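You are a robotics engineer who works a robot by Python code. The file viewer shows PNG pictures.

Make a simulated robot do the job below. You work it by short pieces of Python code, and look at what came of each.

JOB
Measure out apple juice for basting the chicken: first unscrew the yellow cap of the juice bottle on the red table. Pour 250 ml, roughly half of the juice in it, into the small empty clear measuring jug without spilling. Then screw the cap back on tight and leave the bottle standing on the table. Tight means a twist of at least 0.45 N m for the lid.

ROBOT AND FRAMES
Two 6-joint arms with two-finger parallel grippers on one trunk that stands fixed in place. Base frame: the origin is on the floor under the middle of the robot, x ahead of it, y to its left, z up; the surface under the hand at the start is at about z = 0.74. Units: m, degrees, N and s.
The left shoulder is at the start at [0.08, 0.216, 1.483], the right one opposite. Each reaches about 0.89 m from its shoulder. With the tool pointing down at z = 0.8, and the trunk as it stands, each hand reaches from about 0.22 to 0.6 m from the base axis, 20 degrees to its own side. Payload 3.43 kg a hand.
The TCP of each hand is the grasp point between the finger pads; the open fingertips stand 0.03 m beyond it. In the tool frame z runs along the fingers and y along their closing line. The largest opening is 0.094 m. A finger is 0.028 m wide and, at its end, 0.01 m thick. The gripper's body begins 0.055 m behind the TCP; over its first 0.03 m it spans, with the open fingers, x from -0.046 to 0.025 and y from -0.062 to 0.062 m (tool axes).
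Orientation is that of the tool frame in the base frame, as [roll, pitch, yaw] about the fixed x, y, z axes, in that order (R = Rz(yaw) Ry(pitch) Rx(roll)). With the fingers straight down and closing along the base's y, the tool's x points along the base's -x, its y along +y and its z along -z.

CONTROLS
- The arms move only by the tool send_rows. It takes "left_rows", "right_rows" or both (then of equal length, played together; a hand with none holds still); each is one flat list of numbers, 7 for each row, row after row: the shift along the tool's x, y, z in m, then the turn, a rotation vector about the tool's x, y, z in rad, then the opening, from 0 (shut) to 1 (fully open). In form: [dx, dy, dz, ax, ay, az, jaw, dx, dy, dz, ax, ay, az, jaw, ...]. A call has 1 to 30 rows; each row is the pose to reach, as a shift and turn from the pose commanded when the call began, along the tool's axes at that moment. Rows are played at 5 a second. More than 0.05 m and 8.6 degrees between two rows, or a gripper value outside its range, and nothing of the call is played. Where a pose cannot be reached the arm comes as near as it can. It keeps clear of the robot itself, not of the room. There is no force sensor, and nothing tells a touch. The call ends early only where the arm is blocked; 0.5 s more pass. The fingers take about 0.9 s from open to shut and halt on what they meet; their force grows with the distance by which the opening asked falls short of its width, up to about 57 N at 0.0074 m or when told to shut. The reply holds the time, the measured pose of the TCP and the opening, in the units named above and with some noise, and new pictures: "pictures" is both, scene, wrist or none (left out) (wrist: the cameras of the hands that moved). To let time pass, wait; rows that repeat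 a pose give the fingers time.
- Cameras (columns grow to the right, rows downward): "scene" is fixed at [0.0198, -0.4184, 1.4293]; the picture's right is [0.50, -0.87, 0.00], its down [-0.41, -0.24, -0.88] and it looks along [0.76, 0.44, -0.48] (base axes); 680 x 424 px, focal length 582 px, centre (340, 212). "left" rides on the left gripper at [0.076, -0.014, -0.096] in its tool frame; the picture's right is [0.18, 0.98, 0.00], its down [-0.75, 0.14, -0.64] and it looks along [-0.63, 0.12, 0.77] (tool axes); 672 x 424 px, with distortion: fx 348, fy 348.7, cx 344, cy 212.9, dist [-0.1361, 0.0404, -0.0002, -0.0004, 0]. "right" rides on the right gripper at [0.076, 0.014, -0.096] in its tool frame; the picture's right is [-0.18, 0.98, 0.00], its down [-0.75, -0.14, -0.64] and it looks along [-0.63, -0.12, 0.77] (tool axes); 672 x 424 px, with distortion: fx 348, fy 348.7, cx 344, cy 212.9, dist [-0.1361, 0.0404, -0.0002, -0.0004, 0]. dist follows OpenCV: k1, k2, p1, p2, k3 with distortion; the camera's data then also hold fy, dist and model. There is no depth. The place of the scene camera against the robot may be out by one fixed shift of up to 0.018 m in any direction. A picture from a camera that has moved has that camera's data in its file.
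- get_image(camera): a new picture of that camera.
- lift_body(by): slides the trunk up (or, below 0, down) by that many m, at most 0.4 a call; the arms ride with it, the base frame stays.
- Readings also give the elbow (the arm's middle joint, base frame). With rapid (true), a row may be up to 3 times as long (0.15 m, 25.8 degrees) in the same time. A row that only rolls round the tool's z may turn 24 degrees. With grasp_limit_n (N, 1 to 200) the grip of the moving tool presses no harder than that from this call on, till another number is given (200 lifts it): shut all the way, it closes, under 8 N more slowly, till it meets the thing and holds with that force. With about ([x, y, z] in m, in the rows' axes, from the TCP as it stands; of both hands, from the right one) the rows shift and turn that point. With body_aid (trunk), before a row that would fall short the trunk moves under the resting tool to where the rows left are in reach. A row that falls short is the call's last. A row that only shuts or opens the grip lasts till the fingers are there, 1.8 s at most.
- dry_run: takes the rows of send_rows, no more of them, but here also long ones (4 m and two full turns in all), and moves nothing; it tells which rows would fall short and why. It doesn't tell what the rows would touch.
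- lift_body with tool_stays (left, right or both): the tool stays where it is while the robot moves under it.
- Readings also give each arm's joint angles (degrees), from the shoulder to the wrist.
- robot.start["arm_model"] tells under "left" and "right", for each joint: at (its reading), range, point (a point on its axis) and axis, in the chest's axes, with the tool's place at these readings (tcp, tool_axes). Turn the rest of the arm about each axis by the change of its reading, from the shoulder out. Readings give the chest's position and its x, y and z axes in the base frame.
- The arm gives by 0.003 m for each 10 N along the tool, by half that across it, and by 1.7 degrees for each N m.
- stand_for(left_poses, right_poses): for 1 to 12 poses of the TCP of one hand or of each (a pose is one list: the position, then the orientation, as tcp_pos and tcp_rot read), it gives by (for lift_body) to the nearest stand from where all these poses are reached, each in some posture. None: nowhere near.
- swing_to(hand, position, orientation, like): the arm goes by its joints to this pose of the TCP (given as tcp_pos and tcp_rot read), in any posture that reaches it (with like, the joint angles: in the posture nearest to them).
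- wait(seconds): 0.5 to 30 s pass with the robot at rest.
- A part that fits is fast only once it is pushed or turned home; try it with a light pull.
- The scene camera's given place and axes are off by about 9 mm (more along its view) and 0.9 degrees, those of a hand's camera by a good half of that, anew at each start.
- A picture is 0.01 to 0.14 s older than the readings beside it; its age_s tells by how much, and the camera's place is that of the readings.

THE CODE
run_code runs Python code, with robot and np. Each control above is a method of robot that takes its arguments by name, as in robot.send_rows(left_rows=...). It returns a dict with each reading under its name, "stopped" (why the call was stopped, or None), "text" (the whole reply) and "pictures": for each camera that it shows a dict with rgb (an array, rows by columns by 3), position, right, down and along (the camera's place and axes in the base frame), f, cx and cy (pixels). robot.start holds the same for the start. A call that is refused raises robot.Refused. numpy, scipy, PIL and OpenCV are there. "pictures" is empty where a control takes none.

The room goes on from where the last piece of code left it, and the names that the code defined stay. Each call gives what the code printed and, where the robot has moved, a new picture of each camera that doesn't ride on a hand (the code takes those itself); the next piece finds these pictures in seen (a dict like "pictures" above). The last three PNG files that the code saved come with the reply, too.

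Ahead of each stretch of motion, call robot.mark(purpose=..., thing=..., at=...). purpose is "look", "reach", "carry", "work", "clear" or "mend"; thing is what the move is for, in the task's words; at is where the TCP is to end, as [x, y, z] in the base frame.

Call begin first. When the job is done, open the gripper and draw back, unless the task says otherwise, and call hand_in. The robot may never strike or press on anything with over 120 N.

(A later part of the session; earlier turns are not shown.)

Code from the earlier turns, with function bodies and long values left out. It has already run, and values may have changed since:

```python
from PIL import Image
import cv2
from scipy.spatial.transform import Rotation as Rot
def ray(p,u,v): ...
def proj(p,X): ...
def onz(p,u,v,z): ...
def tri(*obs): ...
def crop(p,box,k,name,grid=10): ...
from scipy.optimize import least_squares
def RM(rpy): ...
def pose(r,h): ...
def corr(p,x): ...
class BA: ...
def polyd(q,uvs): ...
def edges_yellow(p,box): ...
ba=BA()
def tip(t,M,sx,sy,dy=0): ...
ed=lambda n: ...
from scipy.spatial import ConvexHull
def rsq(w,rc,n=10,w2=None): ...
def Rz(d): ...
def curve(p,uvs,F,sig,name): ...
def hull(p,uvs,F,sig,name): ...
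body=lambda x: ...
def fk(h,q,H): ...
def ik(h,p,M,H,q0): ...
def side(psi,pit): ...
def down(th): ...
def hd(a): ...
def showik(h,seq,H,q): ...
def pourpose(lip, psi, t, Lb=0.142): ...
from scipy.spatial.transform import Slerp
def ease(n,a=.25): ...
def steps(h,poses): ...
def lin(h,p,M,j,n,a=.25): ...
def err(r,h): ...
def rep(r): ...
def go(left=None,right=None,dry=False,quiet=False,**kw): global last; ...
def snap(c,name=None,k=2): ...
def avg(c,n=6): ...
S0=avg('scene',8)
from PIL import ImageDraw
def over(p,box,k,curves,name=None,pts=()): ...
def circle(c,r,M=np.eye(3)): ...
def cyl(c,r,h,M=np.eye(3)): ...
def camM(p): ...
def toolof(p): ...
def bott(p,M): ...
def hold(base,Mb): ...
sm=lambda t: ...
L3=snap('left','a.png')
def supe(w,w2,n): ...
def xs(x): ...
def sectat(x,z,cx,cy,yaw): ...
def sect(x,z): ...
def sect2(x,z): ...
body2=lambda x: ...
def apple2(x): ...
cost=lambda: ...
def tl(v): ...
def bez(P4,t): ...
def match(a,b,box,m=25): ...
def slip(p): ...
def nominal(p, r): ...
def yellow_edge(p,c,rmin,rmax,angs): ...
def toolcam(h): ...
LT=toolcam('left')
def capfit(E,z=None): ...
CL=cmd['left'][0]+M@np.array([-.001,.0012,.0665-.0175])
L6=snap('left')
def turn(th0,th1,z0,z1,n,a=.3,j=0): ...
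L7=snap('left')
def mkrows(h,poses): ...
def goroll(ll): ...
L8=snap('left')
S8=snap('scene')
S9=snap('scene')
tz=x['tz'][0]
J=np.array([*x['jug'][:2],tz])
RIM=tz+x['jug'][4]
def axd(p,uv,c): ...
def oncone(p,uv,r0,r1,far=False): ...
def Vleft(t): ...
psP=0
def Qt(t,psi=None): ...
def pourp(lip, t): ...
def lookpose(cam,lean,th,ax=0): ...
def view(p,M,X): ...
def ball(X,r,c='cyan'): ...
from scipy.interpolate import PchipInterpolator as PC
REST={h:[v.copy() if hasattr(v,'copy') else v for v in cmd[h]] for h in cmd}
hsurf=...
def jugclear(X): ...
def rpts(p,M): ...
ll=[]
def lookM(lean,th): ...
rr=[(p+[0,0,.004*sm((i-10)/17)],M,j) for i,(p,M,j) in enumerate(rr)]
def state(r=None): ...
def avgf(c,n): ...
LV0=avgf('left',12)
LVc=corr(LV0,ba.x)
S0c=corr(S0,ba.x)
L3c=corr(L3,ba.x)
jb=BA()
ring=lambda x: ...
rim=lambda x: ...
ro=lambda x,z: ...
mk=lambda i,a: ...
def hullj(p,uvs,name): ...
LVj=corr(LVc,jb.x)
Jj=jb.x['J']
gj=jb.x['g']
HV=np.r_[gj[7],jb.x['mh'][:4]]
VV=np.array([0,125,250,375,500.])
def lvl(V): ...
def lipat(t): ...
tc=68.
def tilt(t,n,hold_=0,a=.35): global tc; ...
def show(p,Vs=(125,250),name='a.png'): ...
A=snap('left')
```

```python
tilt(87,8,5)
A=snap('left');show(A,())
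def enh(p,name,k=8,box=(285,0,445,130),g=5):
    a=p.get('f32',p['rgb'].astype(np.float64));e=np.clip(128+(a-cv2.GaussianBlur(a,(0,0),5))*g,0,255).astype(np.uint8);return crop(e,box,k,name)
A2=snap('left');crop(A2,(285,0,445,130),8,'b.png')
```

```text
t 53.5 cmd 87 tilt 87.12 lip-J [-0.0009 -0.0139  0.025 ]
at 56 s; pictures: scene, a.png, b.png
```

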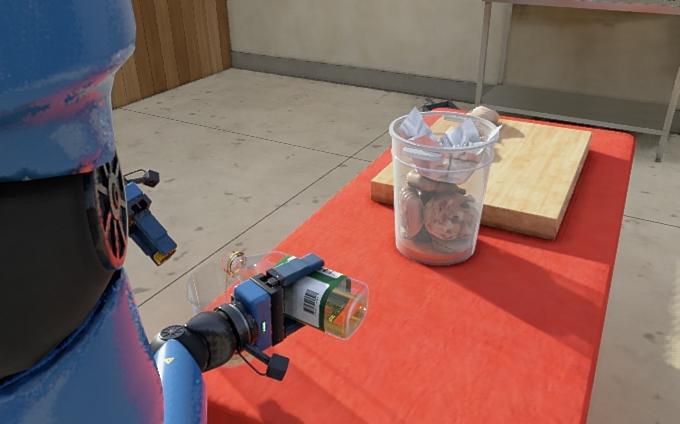

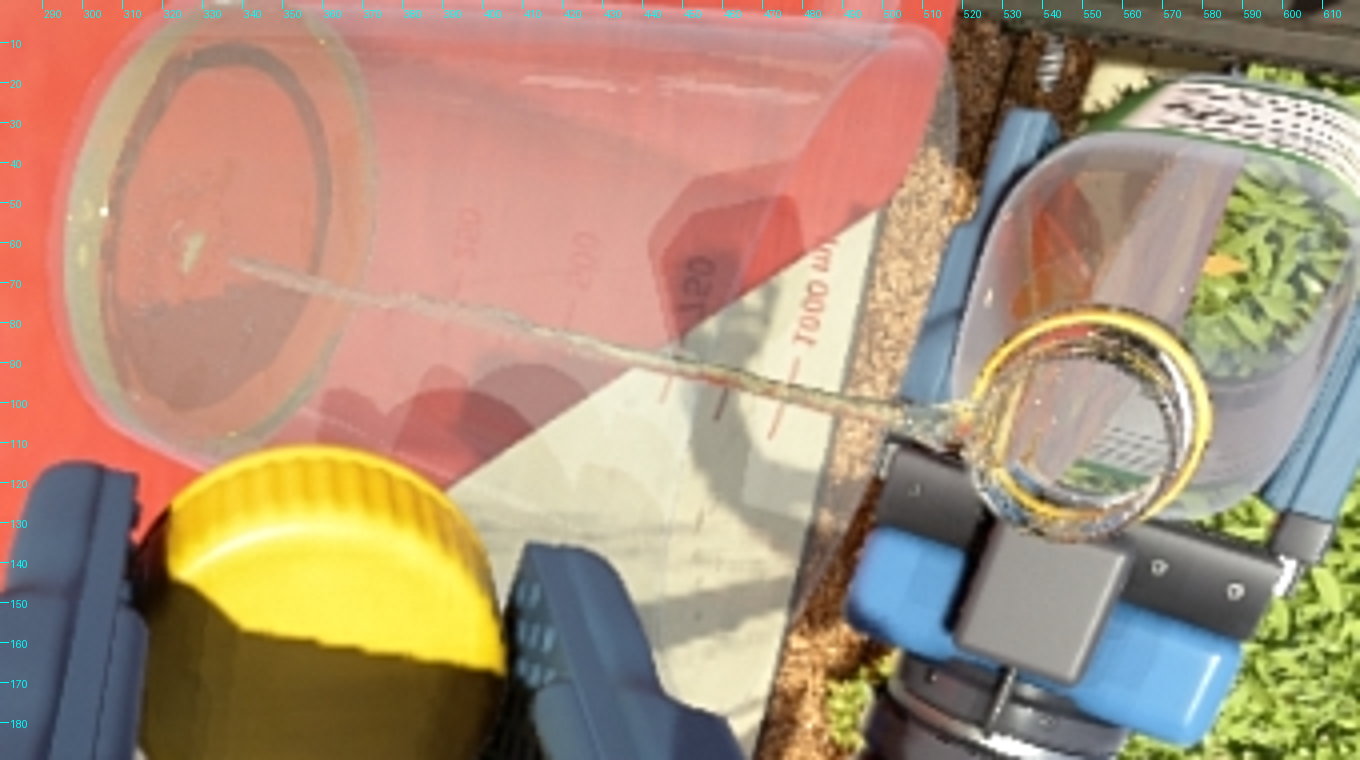

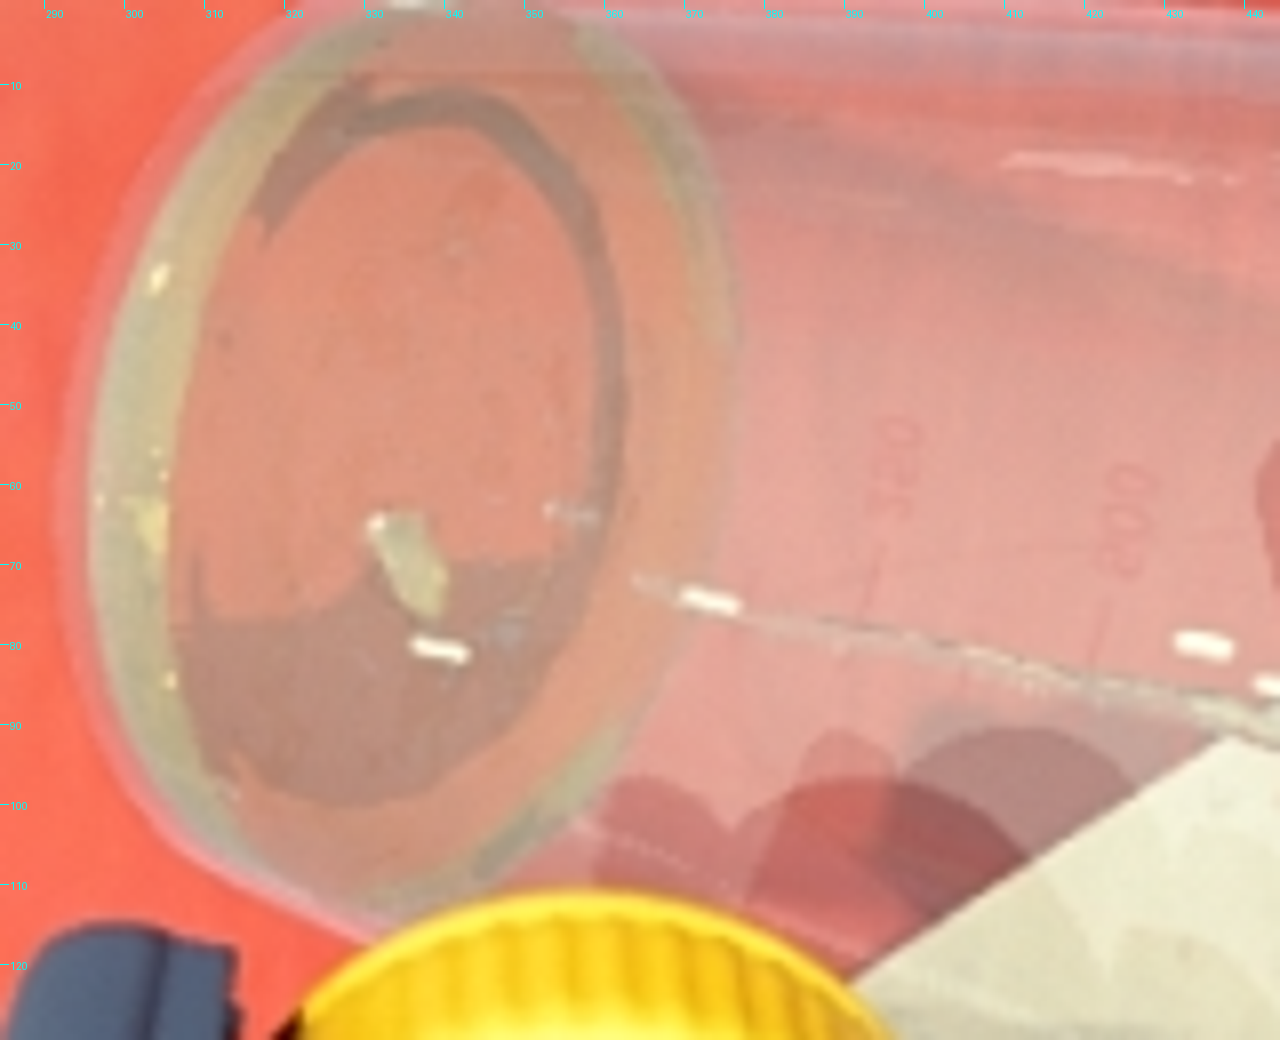

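```python
Vs=np.arange(40,340,1.);ELL=np.array([lvl(V) for V in Vs])
ref=lvl(200);cen=ref.mean(0)
fa=np.where((ref[:,0]>cen[0])&(ref[:,1]>18)&(ref[:,1]<62))[0];ne=np.where((ref[:,0]<cen[0])&(ref[:,1]>45)&(ref[:,1]<92))[0]
def level(p,lo=40,hi=340):
    a=cv2.GaussianBlur(p['rgb'][:135,280:440].astype(np.float32),(0,0),.7);o=[]
    for ch,idx in((a[...,2]-.5*a[...,1],fa),(a[...,0]-a[...,1],ne)):
        gx=cv2.Sobel(ch,cv2.CV_32F,1,0)/8;E=ELL[:,idx].astype(np.float32)
        sc=np.clip(cv2.remap(gx,E[...,0]-280,E[...,1],cv2.INTER_CUBIC),-8,12).mean(1);sc[(Vs<lo)|(Vs>hi)]=-99;i=sc.argmax();o+=[Vs[i],round(float(sc[i]),1)]
    return o
print(level(A),level(A2))
r=tilt(90,8,5)
for i in range(3):
    A=snap('left');print(level(A))
show(A,(250,));crop(A,(285,0,445,130),8,'b.png')
```

```text
[np.float64(42.0), 2.6, np.float64(78.0), 8.5] [np.float64(64.0), 2.7, np.float64(88.0), 11.2]
t 62.6 cmd 90 tilt 89.91 lip-J [-0.0018 -0.0143  0.0261]
[np.float64(146.0), 2.3, np.float64(163.0), 7.9]
[np.float64(99.0), 2.3, np.float64(177.0), 7.8]
[np.float64(146.0), 2.7, np.float64(173.0), 9.0]
at 65 s; pictures: scene, a.png, b.png
```

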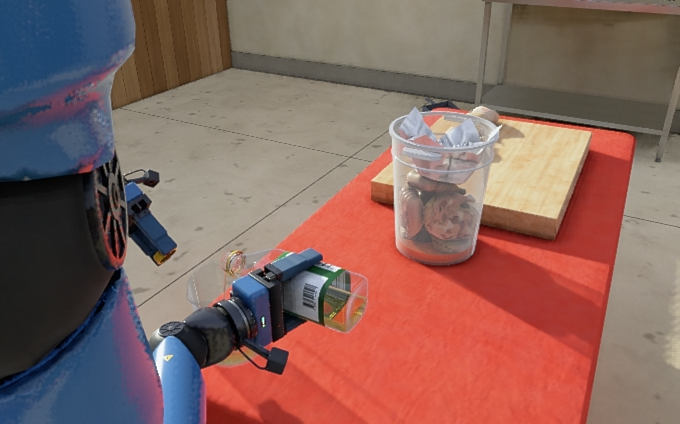

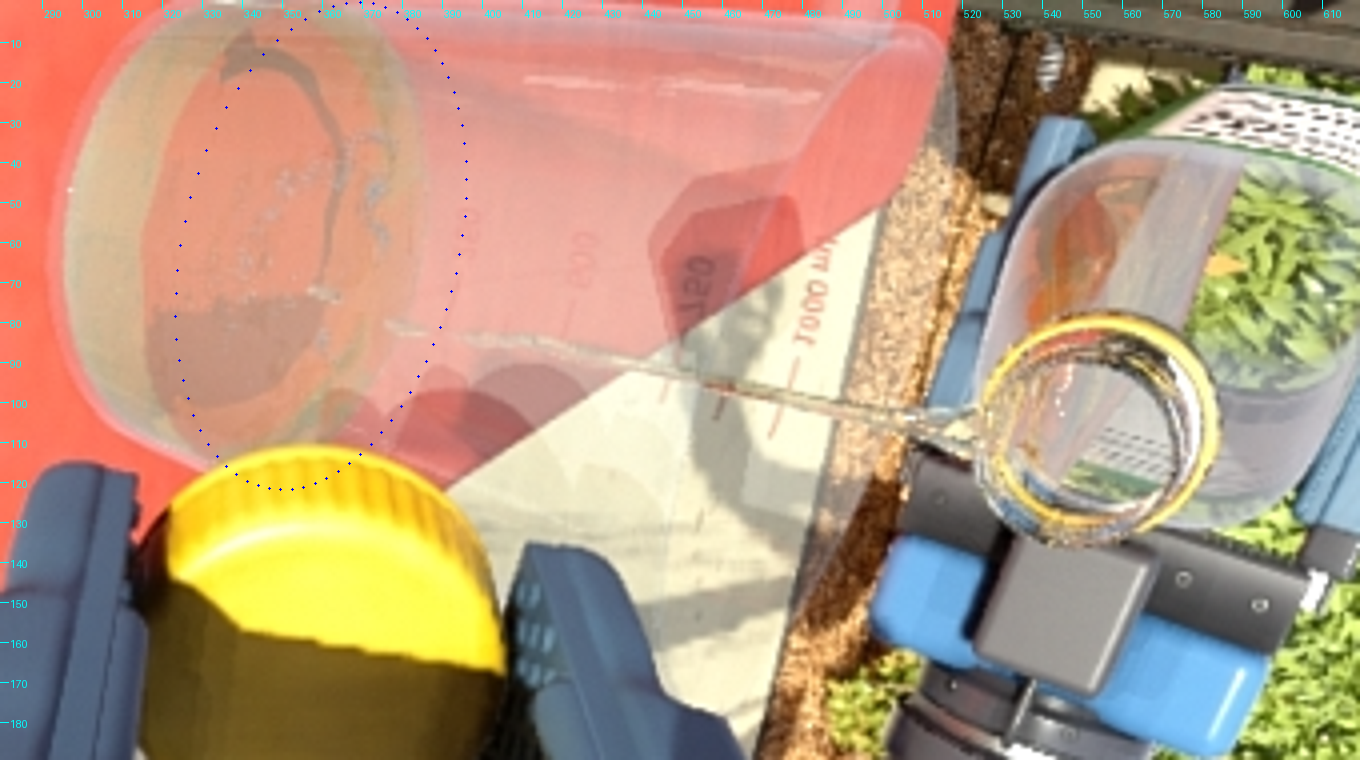

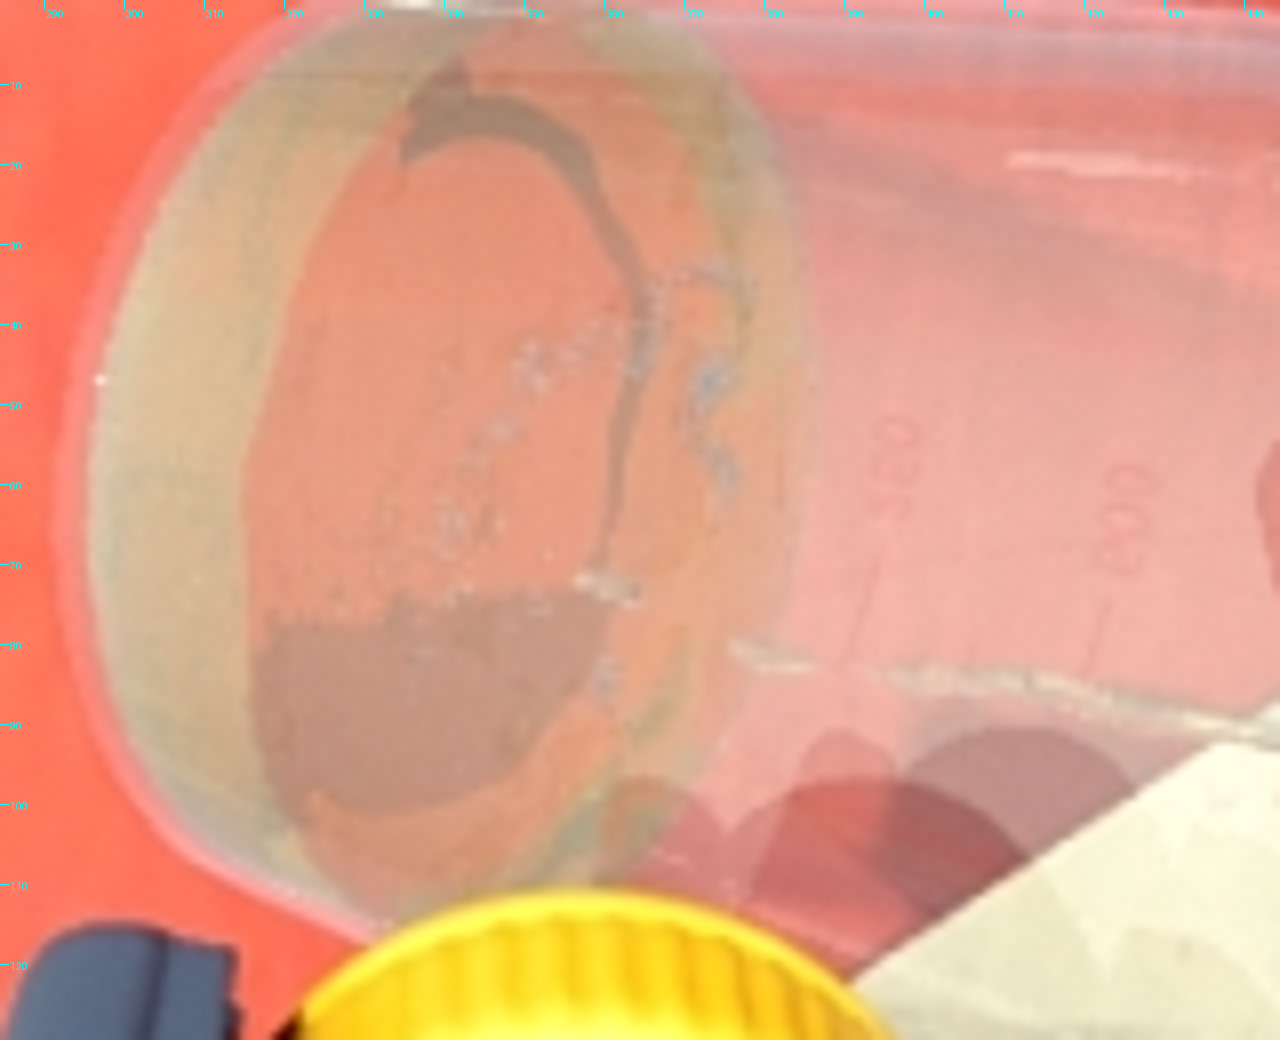

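```python
A=snap('left');V0=level(A,150,300)[2];print('start',V0)
tilt(91.7,5)
hist=[];since=0
for i in range(22):
    A=snap('left');V=level(A,170,320)[2];hist.append(V);since+=1
    m=np.mean(hist[-2:])
    if len(hist)>1 and m>=244: break
    if since>=5 and m<240:
        tilt(tc+float(np.clip((248-m)/30,.3,.8)),2);since=0
print(hist)
tilt(80,6)
hs=[]
for i in range(5):
    A=snap('left');hs.append(level(A,170,320)[2])
print(hs)
show(A,(250,));crop(A,(285,0,445,130),8,'b.png')
```

```text
start 208.0
t 70.9 cmd 91.7 tilt 91.74 lip-J [-0.0026 -0.0149  0.0248]
t 74.4 cmd 92.03333333333333 tilt 92.24 lip-J [-0.002  -0.0139  0.0251]
[np.float64(214.0), np.float64(227.0), np.float64(224.0), np.float64(237.0), np.float64(239.0), np.float64(234.0), np.float64(235.0), np.float64(252.0), np.float64(247.0)]
t 78.1 cmd 80 tilt 79.98 lip-J [-0.0035 -0.0151  0.029 ]
[np.float64(272.0), np.float64(272.0), np.float64(272.0), np.float64(272.0), np.float64(272.0)]
at 78 s; pictures: scene, a.png, b.png
```

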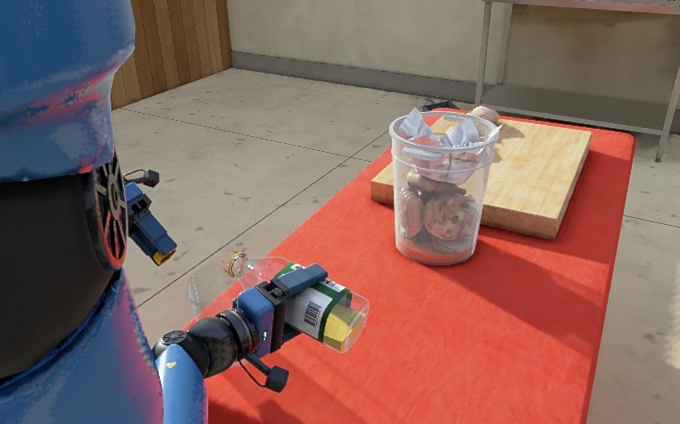

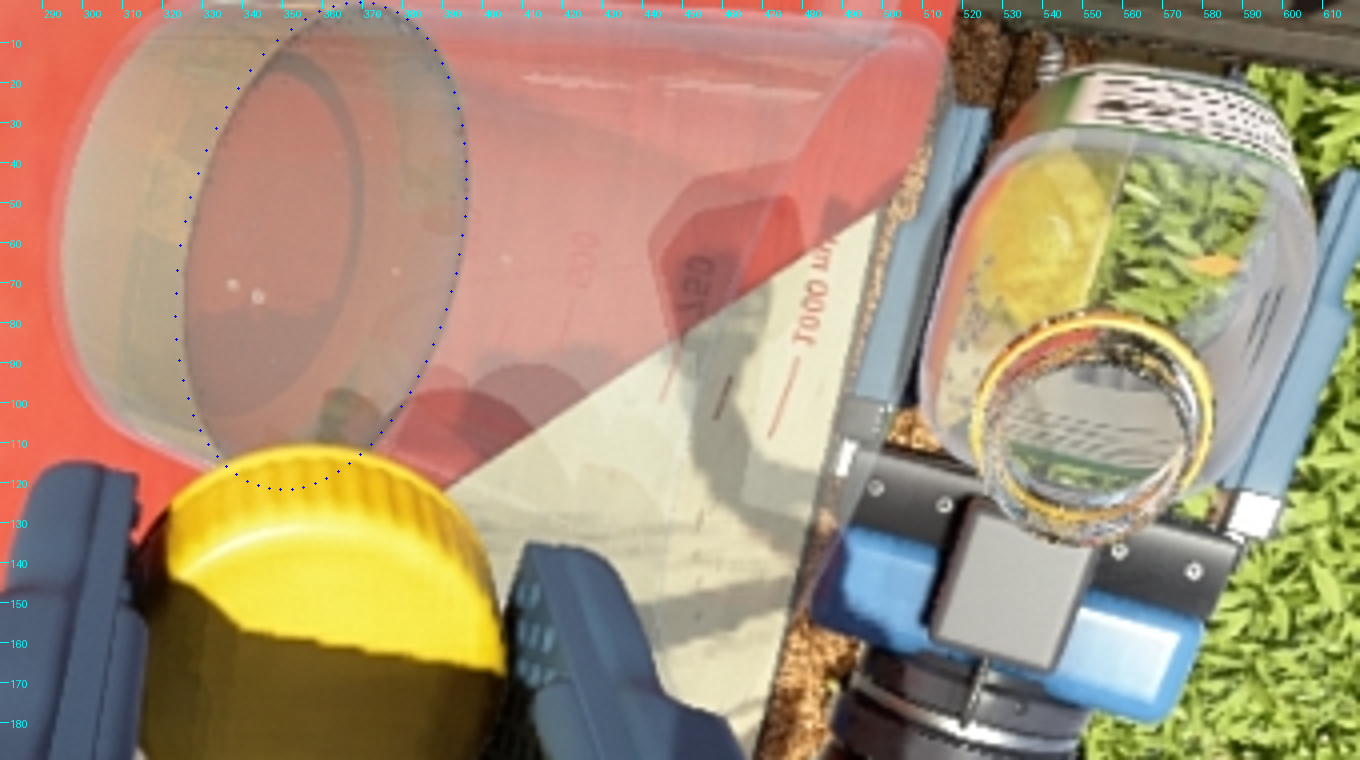

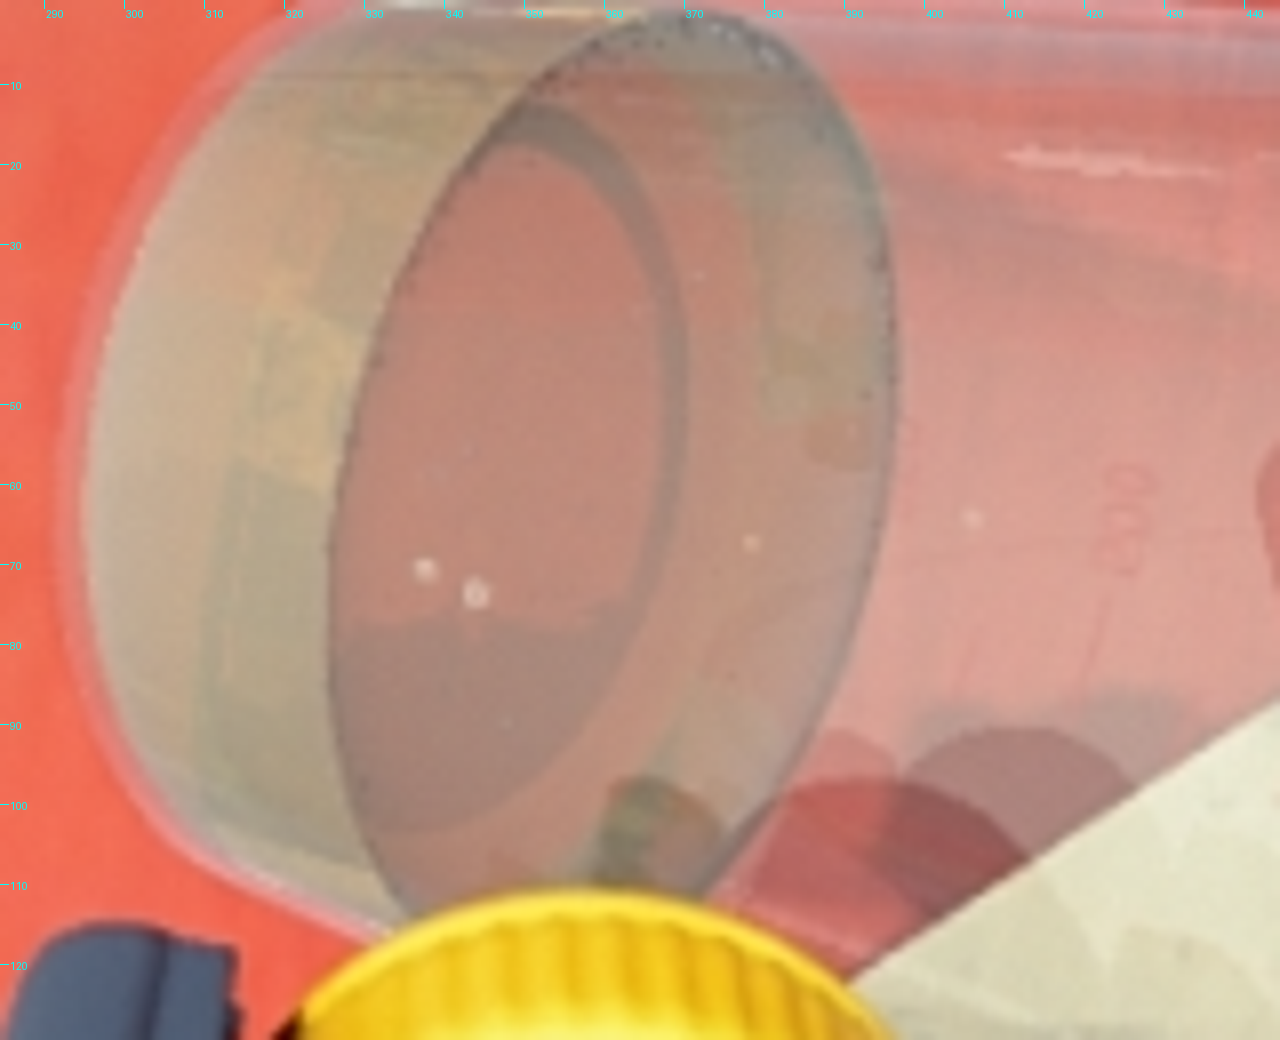

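```python
LV1=avgf('left',4)
def resample(path,fr,wr=.15):
    Ps=np.array([p[0] for p in path]);Rs=Rot.from_matrix(np.array([p[1] for p in path]))
    ds=np.linalg.norm(np.diff(Ps,axis=0),axis=1)+wr*(Rs[1:]*Rs[:-1].inv()).magnitude();keep=np.r_[True,ds>1e-6];c=np.r_[0,np.cumsum(ds)][keep];c/=c[-1]
    sl=Slerp(c,Rs[keep]);pc=PC(c,Ps[keep]);return [(pc(f),sl(f).as_matrix(),path[-1][2]) for f in np.clip(fr,0,1)]
pathR=[(*pourp(lipat(t),t),0) for t in(80,77,74,71)]+rr[::-1]+[tuple(REST['right'])]
n=28
rb=resample(pathR,np.r_[ease(23,.35),np.ones(5)])
pathL=ll[::-1][:-3]+[(REST['left'][0]+[0,0,.02],REST['left'][1],0)]
lb=resample(pathL,np.r_[np.zeros(8),ease(20,.35)])
for (p,M,_),(a,A_,_) in zip(rb,lb):
    X=rpts(p,M);Y=a+np.vstack([hsurf[:27],hsurf[27:39]*[1,.6,1],hsurf[39:],circle([0,0,.034],.02)[::6]])@A_.T
    print('tilt %.0f table %.3f jug %.3f | L jug %.3f bottle %.3f'%(np.degrees(np.arccos(bott(p,M)[1][2,2])),X[:,2].min()-tz,jugclear(X),jugclear(Y),np.linalg.norm(X[::3,None]-Y[None],axis=2).min()),a)
go(lb,rb,dry=True)
```

```text
tilt 80 table 0.103 jug 0.012 | L jug 0.063 bottle 0.133 [0.5984 0.3175 0.8975]
tilt 79 table 0.101 jug 0.012 | L jug 0.063 bottle 0.134 [0.5984 0.3175 0.8975]
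tilt 77 table 0.099 jug 0.012 | L jug 0.063 bottle 0.135 [0.5984 0.3175 0.8975]
tilt 74 table 0.096 jug 0.012 | L jug 0.063 bottle 0.136 [0.5984 0.3175 0.8975]
tilt 71 table 0.092 jug 0.012 | L jug 0.063 bottle 0.137 [0.5984 0.3175 0.8975]
tilt 67 table 0.085 jug 0.016 | L jug 0.063 bottle 0.142 [0.5984 0.3175 0.8975]
tilt 63 table 0.077 jug 0.025 | L jug 0.063 bottle 0.154 [0.5984 0.3175 0.8975]
tilt 59 table 0.068 jug 0.034 | L jug 0.063 bottle 0.167 [0.5984 0.3175 0.8975]
tilt 54 table 0.060 jug 0.046 | L jug 0.064 bottle 0.182 [0.5984 0.3175 0.9009]
tilt 48 table 0.053 jug 0.051 | L jug 0.068 bottle 0.198 [0.5984 0.3175 0.9104]
tilt 43 table 0.048 jug 0.057 | L jug 0.073 bottle 0.213 [0.5984 0.3175 0.9244]
tilt 37 table 0.042 jug 0.064 | L jug 0.079 bottle 0.225 [0.5996 0.3143 0.9409]
tilt 31 table 0.036 jug 0.071 | L jug 0.078 bottle 0.227 [0.6048 0.3002 0.956 ]
tilt 25 table 0.032 jug 0.079 | L jug 0.073 bottle 0.223 [0.6128 0.2782 0.9691]
tilt 18 table 0.030 jug 0.089 | L jug 0.068 bottle 0.213 [0.6226 0.2497 0.9806]
tilt 12 table 0.029 jug 0.099 | L jug 0.070 bottle 0.193 [0.6326 0.2174 0.9902]
tilt 7 table 0.027 jug 0.107 | L jug 0.073 bottle 0.174 [0.6411 0.1838 0.9979]
tilt 4 table 0.022 jug 0.112 | L jug 0.080 bottle 0.155 [0.6475 0.1493 1.0051]
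tilt 2 table 0.017 jug 0.116 | L jug 0.090 bottle 0.134 [0.6512 0.114  1.0121]
tilt 0 table 0.012 jug 0.119 | L jug 0.102 bottle 0.108 [0.652  0.0782 1.0186]
tilt 0 table 0.006 jug 0.121 | L jug 0.117 bottle 0.079 [0.6498 0.042  1.0243]
tilt 0 table 0.001 jug 0.121 | L jug 0.135 bottle 0.053 [0.6453 0.008  1.0282]
tilt 0 table -0.000 jug 0.120 | L jug 0.151 bottle 0.035 [ 0.64   -0.0212  1.0298]
tilt 0 table -0.000 jug 0.120 | L jug 0.166 bottle 0.027 [ 0.6348 -0.0453  1.0297]
tilt 0 table -0.000 jug 0.120 | L jug 0.177 bottle 0.024 [ 0.6303 -0.0644  1.0284]
tilt 0 table -0.000 jug 0.120 | L jug 0.186 bottle 0.022 [ 0.6269 -0.0786  1.0264]
tilt 0 table -0.000 jug 0.120 | L jug 0.191 bottle 0.019 [ 0.6247 -0.0876  1.0234]
tilt 0 table -0.000 jug 0.120 | L jug 0.193 bottle 0.017 [ 0.624  -0.0907  1.022 ]
{'left': (np.float64(0.0368), np.float64(5.2)), 'right': (np.float64(0.0102), np.float64(6.4))}
every row is in reach
at 78 s; pictures: scene
```

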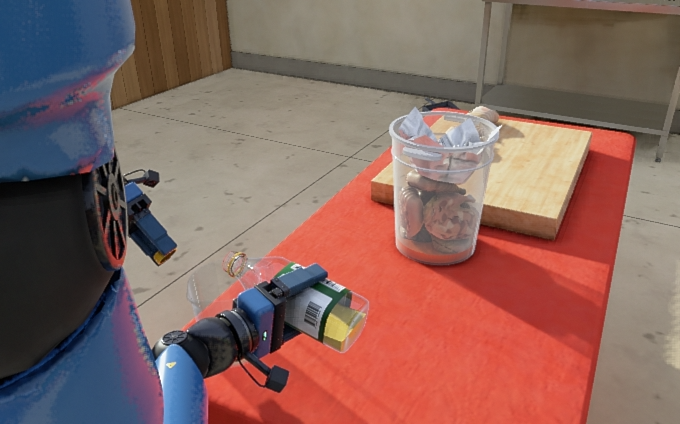

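```python
robot.mark(purpose='carry',thing='juice bottle',at=[float(v) for v in rb[-1][0]])
go(lb,rb)
L10=snap('left');R15=snap('right');slip(R15);S10=avg('scene',6)
crop(L10,(250,40,460,240),5,'a.png')
im=Image.new('RGB',(1500,900));im.paste(crop(S10,(195,295,275,375),9,None),(0,0));im.paste(crop(S0,(195,295,275,375),9,None),(750,0));im.save('b.png')
crop(S10,(325,215,425,300),9,'c.png')
```

```text
t 84.3 stopped None chest [-0.0001, 0.0003, 1.3436]
left [0.6242, -0.0913, 1.0224] [179.9, -0.4, -43.8] w 0.0395 q [-29.4, 53.2, 0.0, 56.4, 0.0, -109.4, 165.6] err mm [ 0.2 -0.6  0.4] deg [-0.35 -0.22  0.2 ]
right [0.6225, -0.0902, 0.831] [-179.6, 73.1, -179.5] w 0.0777 q [-19.9, 4.0, 0.0, 75.7, -68.9, -20.3, 73.5] err mm [-1.4 -0.2  0.9] deg [-0.12 -0.    0.12]
slip [(-0.12, 0.19, 0.99), (0.18, -0.07, 1.0), (-0.04, 0.17, 0.98)]
at 84 s; pictures: scene, a.png, b.png, c.png
```

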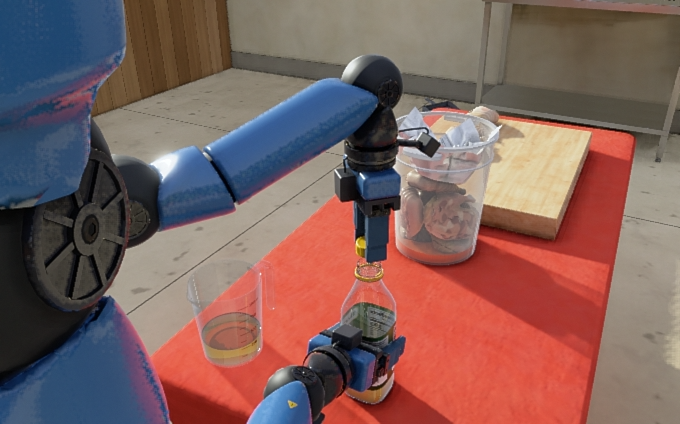

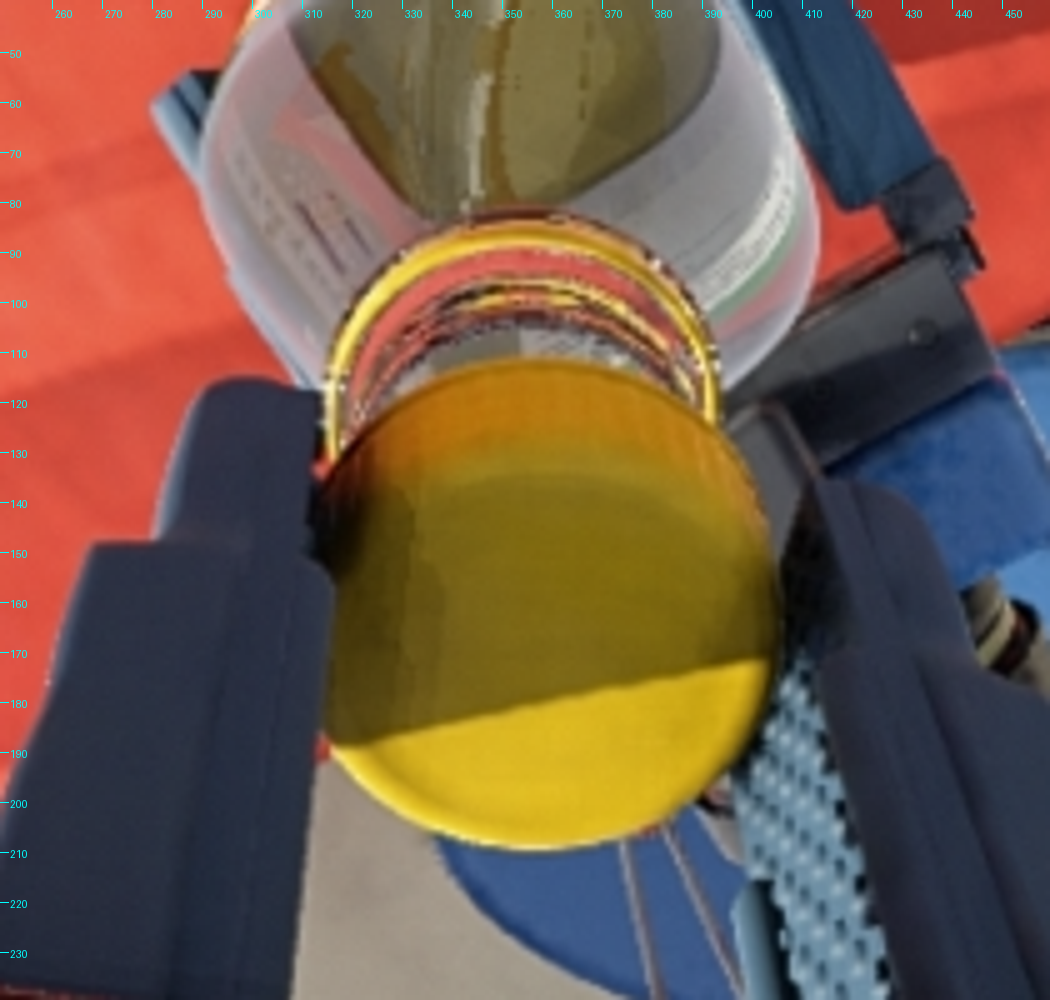

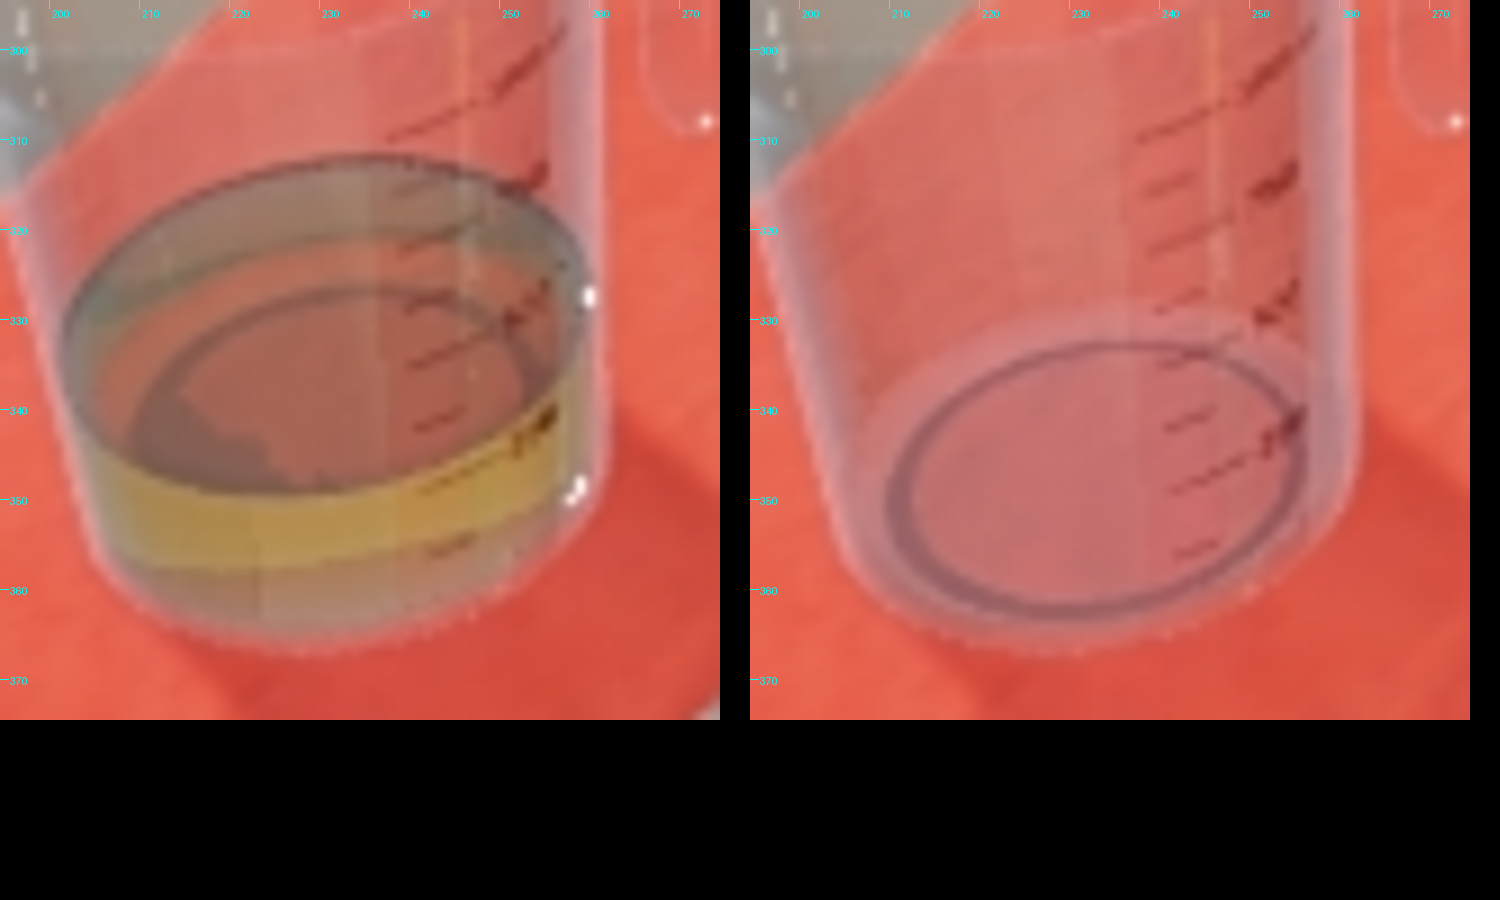

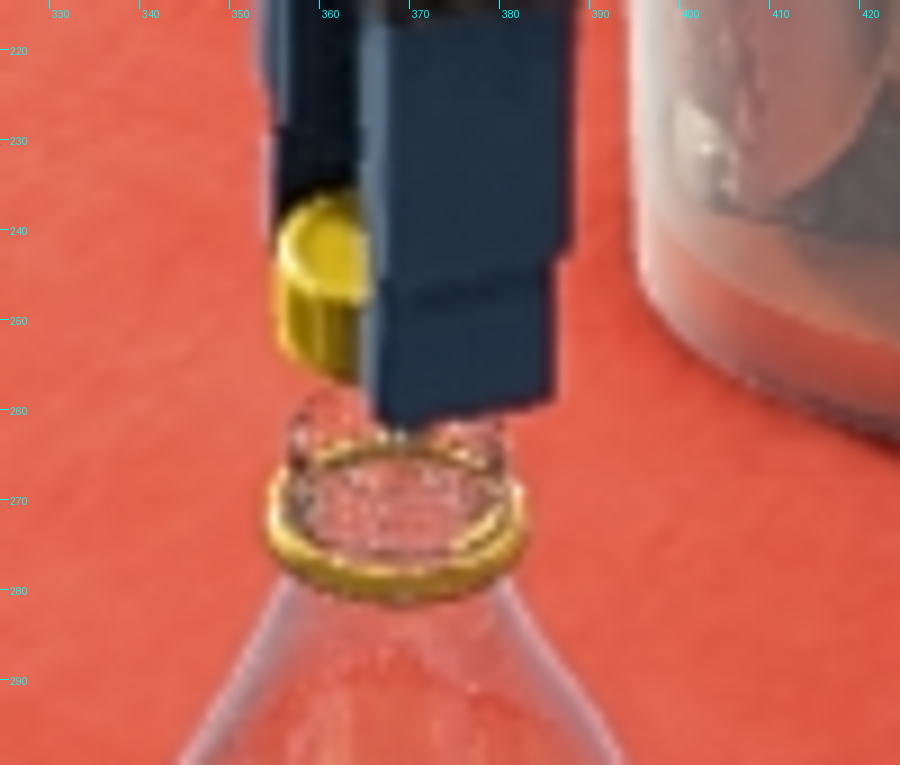

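```python
def ringfit(E,z):
    E=np.array(E,float);o=least_squares(lambda v:polyd(proj(LT,circle([v[0],v[1],z],v[2])),E),[0,0,.0195],x_scale=.001);return o.x*1000,np.std(o.fun)
print(ringfit([(319,121),(328,109),(342,102),(358,100),(374,103.5),(387,113),(395,127)],.018+.018+.0105))
print(ringfit([(315.5,122),(319.5,106),(331,93),(345,87),(358,86.3),(372,90.5),(385,102),(391.5,120)],.018+.018+.0305))
print(capfit(np.array([(317,191),(330,202.5),(345,208),(358,209.3),(375,206),(392,195),(401,181),(405.6,162),(403.5,148)]),.018))
print([match(S9,S10,b,6) for b in[(353,274,385,284),(340,280,400,320)]])
Sj=corr(S0c,jb.x)
for name,cam,E in[('scene',Sj,[(201.3,333),(204,342),(213,347.7),(226,349.4),(240,347.5),(251,342),(259.5,328),(256,318.5),(246,313),(234,311.5),(220,314.3),(208,321.5)]),('left',LVj,[(325.5,75),(327,57),(333,36),(344,19),(358,6),(372,1),(386,8),(394.5,22),(397,45),(394.8,67),(388.5,87),(378,104),(328,100),(333,111)])]:
    E=np.array(E,float);o=least_squares(lambda v:polyd(proj(cam,circle(Jj+[0,0,v[0]],v[1])),E),[.04,.05],x_scale=.001);print(name,o.x,np.std(o.fun),'ml',np.interp(o.x[0],HV,VV))
```

```text
(array([-0.6503, -0.1176, 19.2749]), np.float64(0.24258852990646))
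(array([-2.035 , -0.1992, 19.756 ]), np.float64(0.1636556971839801))
(array([-0.0007, -0.0002,  0.066 ]), np.float64(0.7445772522388275))
[(-0.4, 0.02, 0.67), (-0.51, -0.02, 0.93)]
scene [0.0421 0.0496] 0.2885815429835024 ml 265.0153958738522
left [0.0417 0.0499] 0.5113798230855859 ml 261.49132397583986
at 84 s; pictures: none, as the robot has not moved
```

```python
CL0=CL.copy();CL=CL0-.0007*down(136)[:,0]
robot.mark(purpose='carry',thing='yellow cap',at=[float(v) for v in CL+[0,0,.004]])
go(left=lin('left',CL+[0,0,.003],down(140),0,6,.4))
L11=snap('left');S11=snap('scene');slip(snap('right'))
im=Image.new('RGB',(1400,700));im.paste(crop(L11,(290,80,430,220),5,None),(0,0));im.paste(crop(L8,(290,80,430,220),5,None),(700,0));im.save('a.png')
im=Image.new('RGB',(1200,600));im.paste(crop(S11,(345,240,395,290),12,None),(0,0));im.paste(crop(S8,(345,240,395,290),12,None),(600,0));im.save('b.png')
```

```text
t 85.7 stopped None chest [-0.0003, -0.0004, 1.3429]
left [0.6225, -0.0897, 0.9957] [-179.9, 0.0, -39.9] w 0.0395 q [-29.4, 52.0, 0.0, 53.7, -0.1, -105.9, 169.3] err mm [-1.   0.5  1.7] deg [ 0.08 -0.06  0.1 ]
right [0.6225, -0.09, 0.831] [-179.6, 73.0, -179.7] w 0.0777 q [-19.9, 4.0, 0.0, 75.6, -69.0, -20.3, 73.6] err mm [-1.4  0.   0.9] deg [-0.12  0.1  -0.08]
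slip [(-0.1, 0.09, 0.99), (0.16, -0.15, 1.0), (-0.02, 0.09, 0.98)]
at 86 s; pictures: scene, a.png, b.png
```

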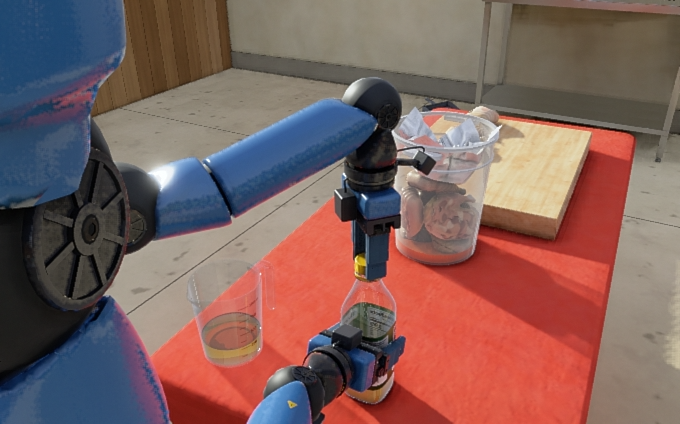

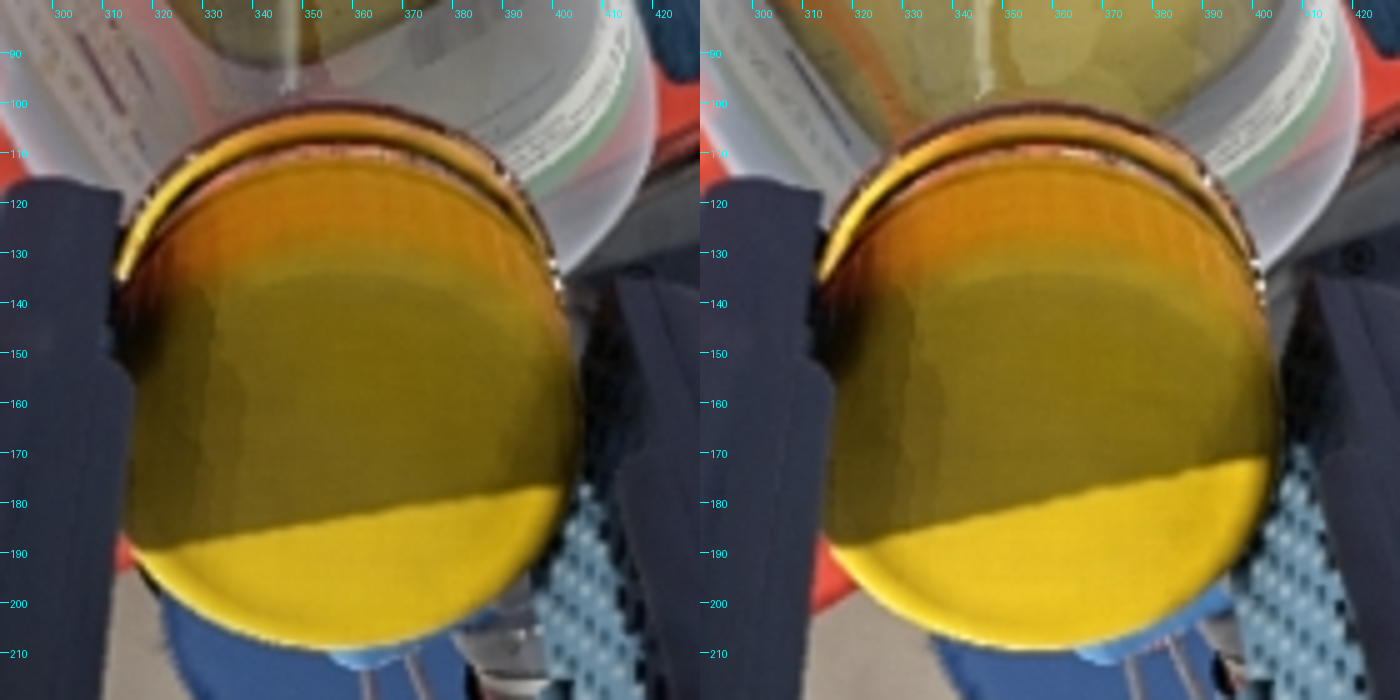

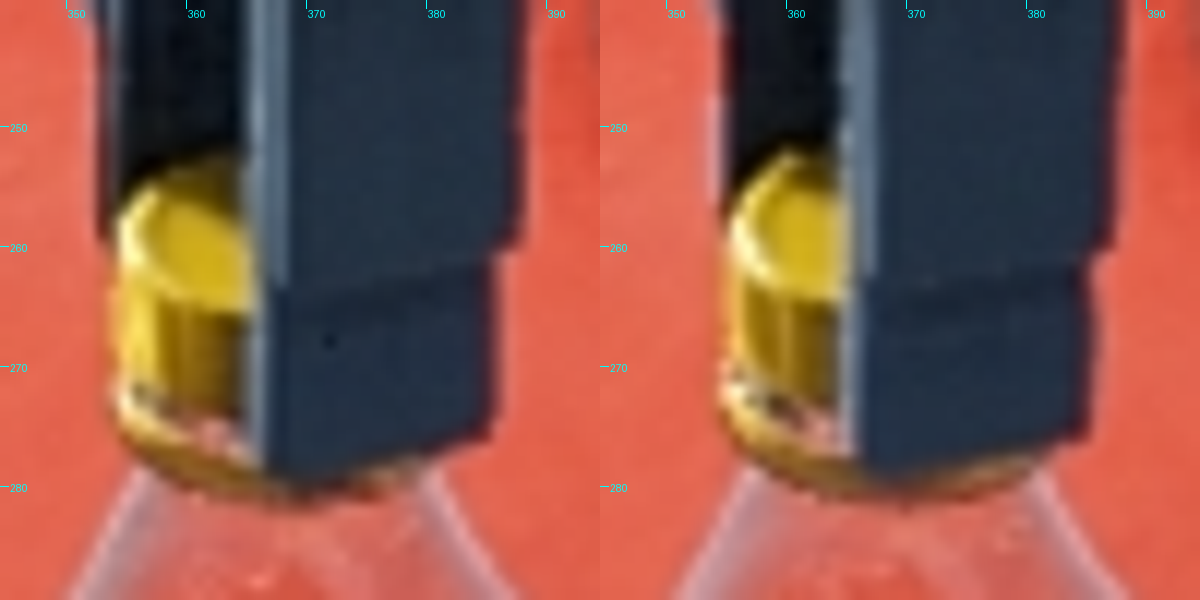

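```python
robot.mark(purpose='work',thing='yellow cap',at=[float(v) for v in CL])
go(left=turn(140,-105,.003,-.0003,17,.15))
L12=snap('left');slip(snap('right'))
im=Image.new('RGB',(1400,700));im.paste(crop(L12,(290,80,430,220),5,None),(0,0));im.paste(crop(L7,(290,80,430,220),5,None),(700,0));im.save('a.png')
```

```text
t 89.6 stopped None chest [-0.0001, -0.0005, 1.3429]
left [0.6247, -0.0899, 0.9925] [-179.6, 0.0, 75.4] w 0.0395 q [-29.3, 52.2, 0.0, 52.9, 0.1, -105.5, -75.3] err mm [1.2 0.3 1.8] deg [0.1  0.39 0.4 ]
right [0.623, -0.0903, 0.831] [-180.0, 73.1, -180.0] w 0.0777 q [-19.9, 4.1, 0.0, 75.6, -69.0, -20.4, 73.8] err mm [-0.9 -0.3  0.9] deg [ 0.  0. -0.]
slip [(-0.08, 0.02, 0.99), (0.16, -0.2, 1.0), (-0.0, 0.0, 0.99)]
at 90 s; pictures: scene, a.png
```

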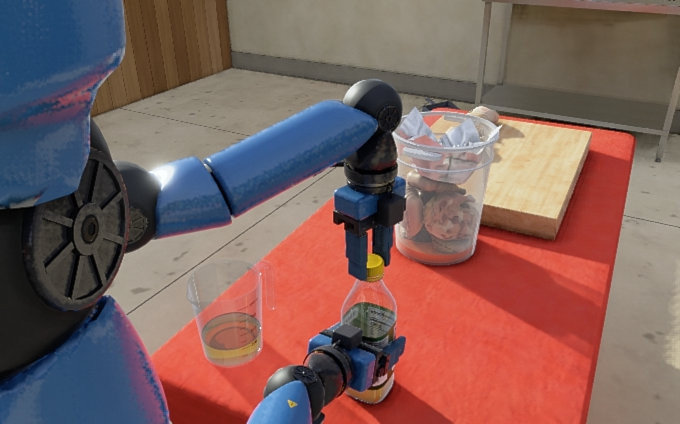

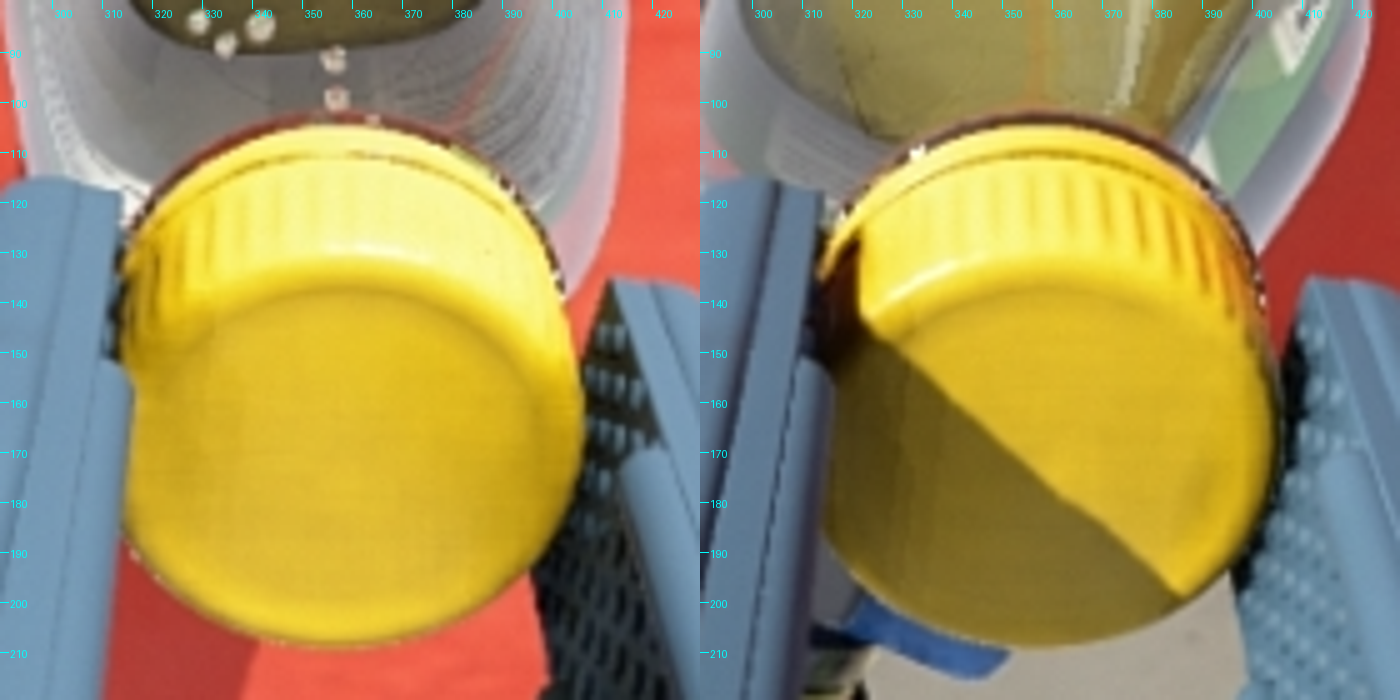

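```python
th=-105.;log=[]
while th>-196:
    lag=log[-1][1] if log else .4
    d=min(14 if lag<.8 else 7,th+198)
    z=-.0003-.0007*min(1,(-105-th+d)/40)
    r=go(left=[(CL+[0,0,z],down(th-d*f),0) for f in(.5,1)],quiet=True);th-=d
    el,er=err(r,'left'),err(r,'right');log.append((th,el[1][2]))
    print(th,'left lag',el[1].round(2),'z',r['left_tcp_pos'][2],'w',r['left_gripper_width'],'right',er[1].round(2),r['left_joint angles'][6])
    if el[1][2]>=1.4 or r['stopped']: break
    if len(log)>=3 and min(v for _,v in log[-3:])>.9 and abs(log[-1][1]-log[-3][1])<.15: break
L13=snap('left');slip(snap('right'))
im=Image.new('RGB',(1400,700));im.paste(crop(L13,(290,80,430,220),5,None),(0,0));im.paste(crop(L6,(290,80,430,220),5,None),(700,0));im.save('a.png')
```

```text
-119.0 left lag [0.14 0.26 1.  ] z 0.9906 w 0.0395 right [-0.06  0.   -0.79] -88.6
-126.0 left lag [0.12 0.16 1.2 ] z 0.9905 w 0.0395 right [-0.  -0.1 -1.1] -95.4
-133.0 left lag [0.2  0.22 1.9 ] z 0.9908 w 0.0395 right [-0.03 -0.1  -1.3 ] -101.7
slip [(-0.06, -0.04, 0.99), (0.12, -0.23, 1.0), (0.01, -0.06, 0.98)]
at 92 s; pictures: scene, a.png
```

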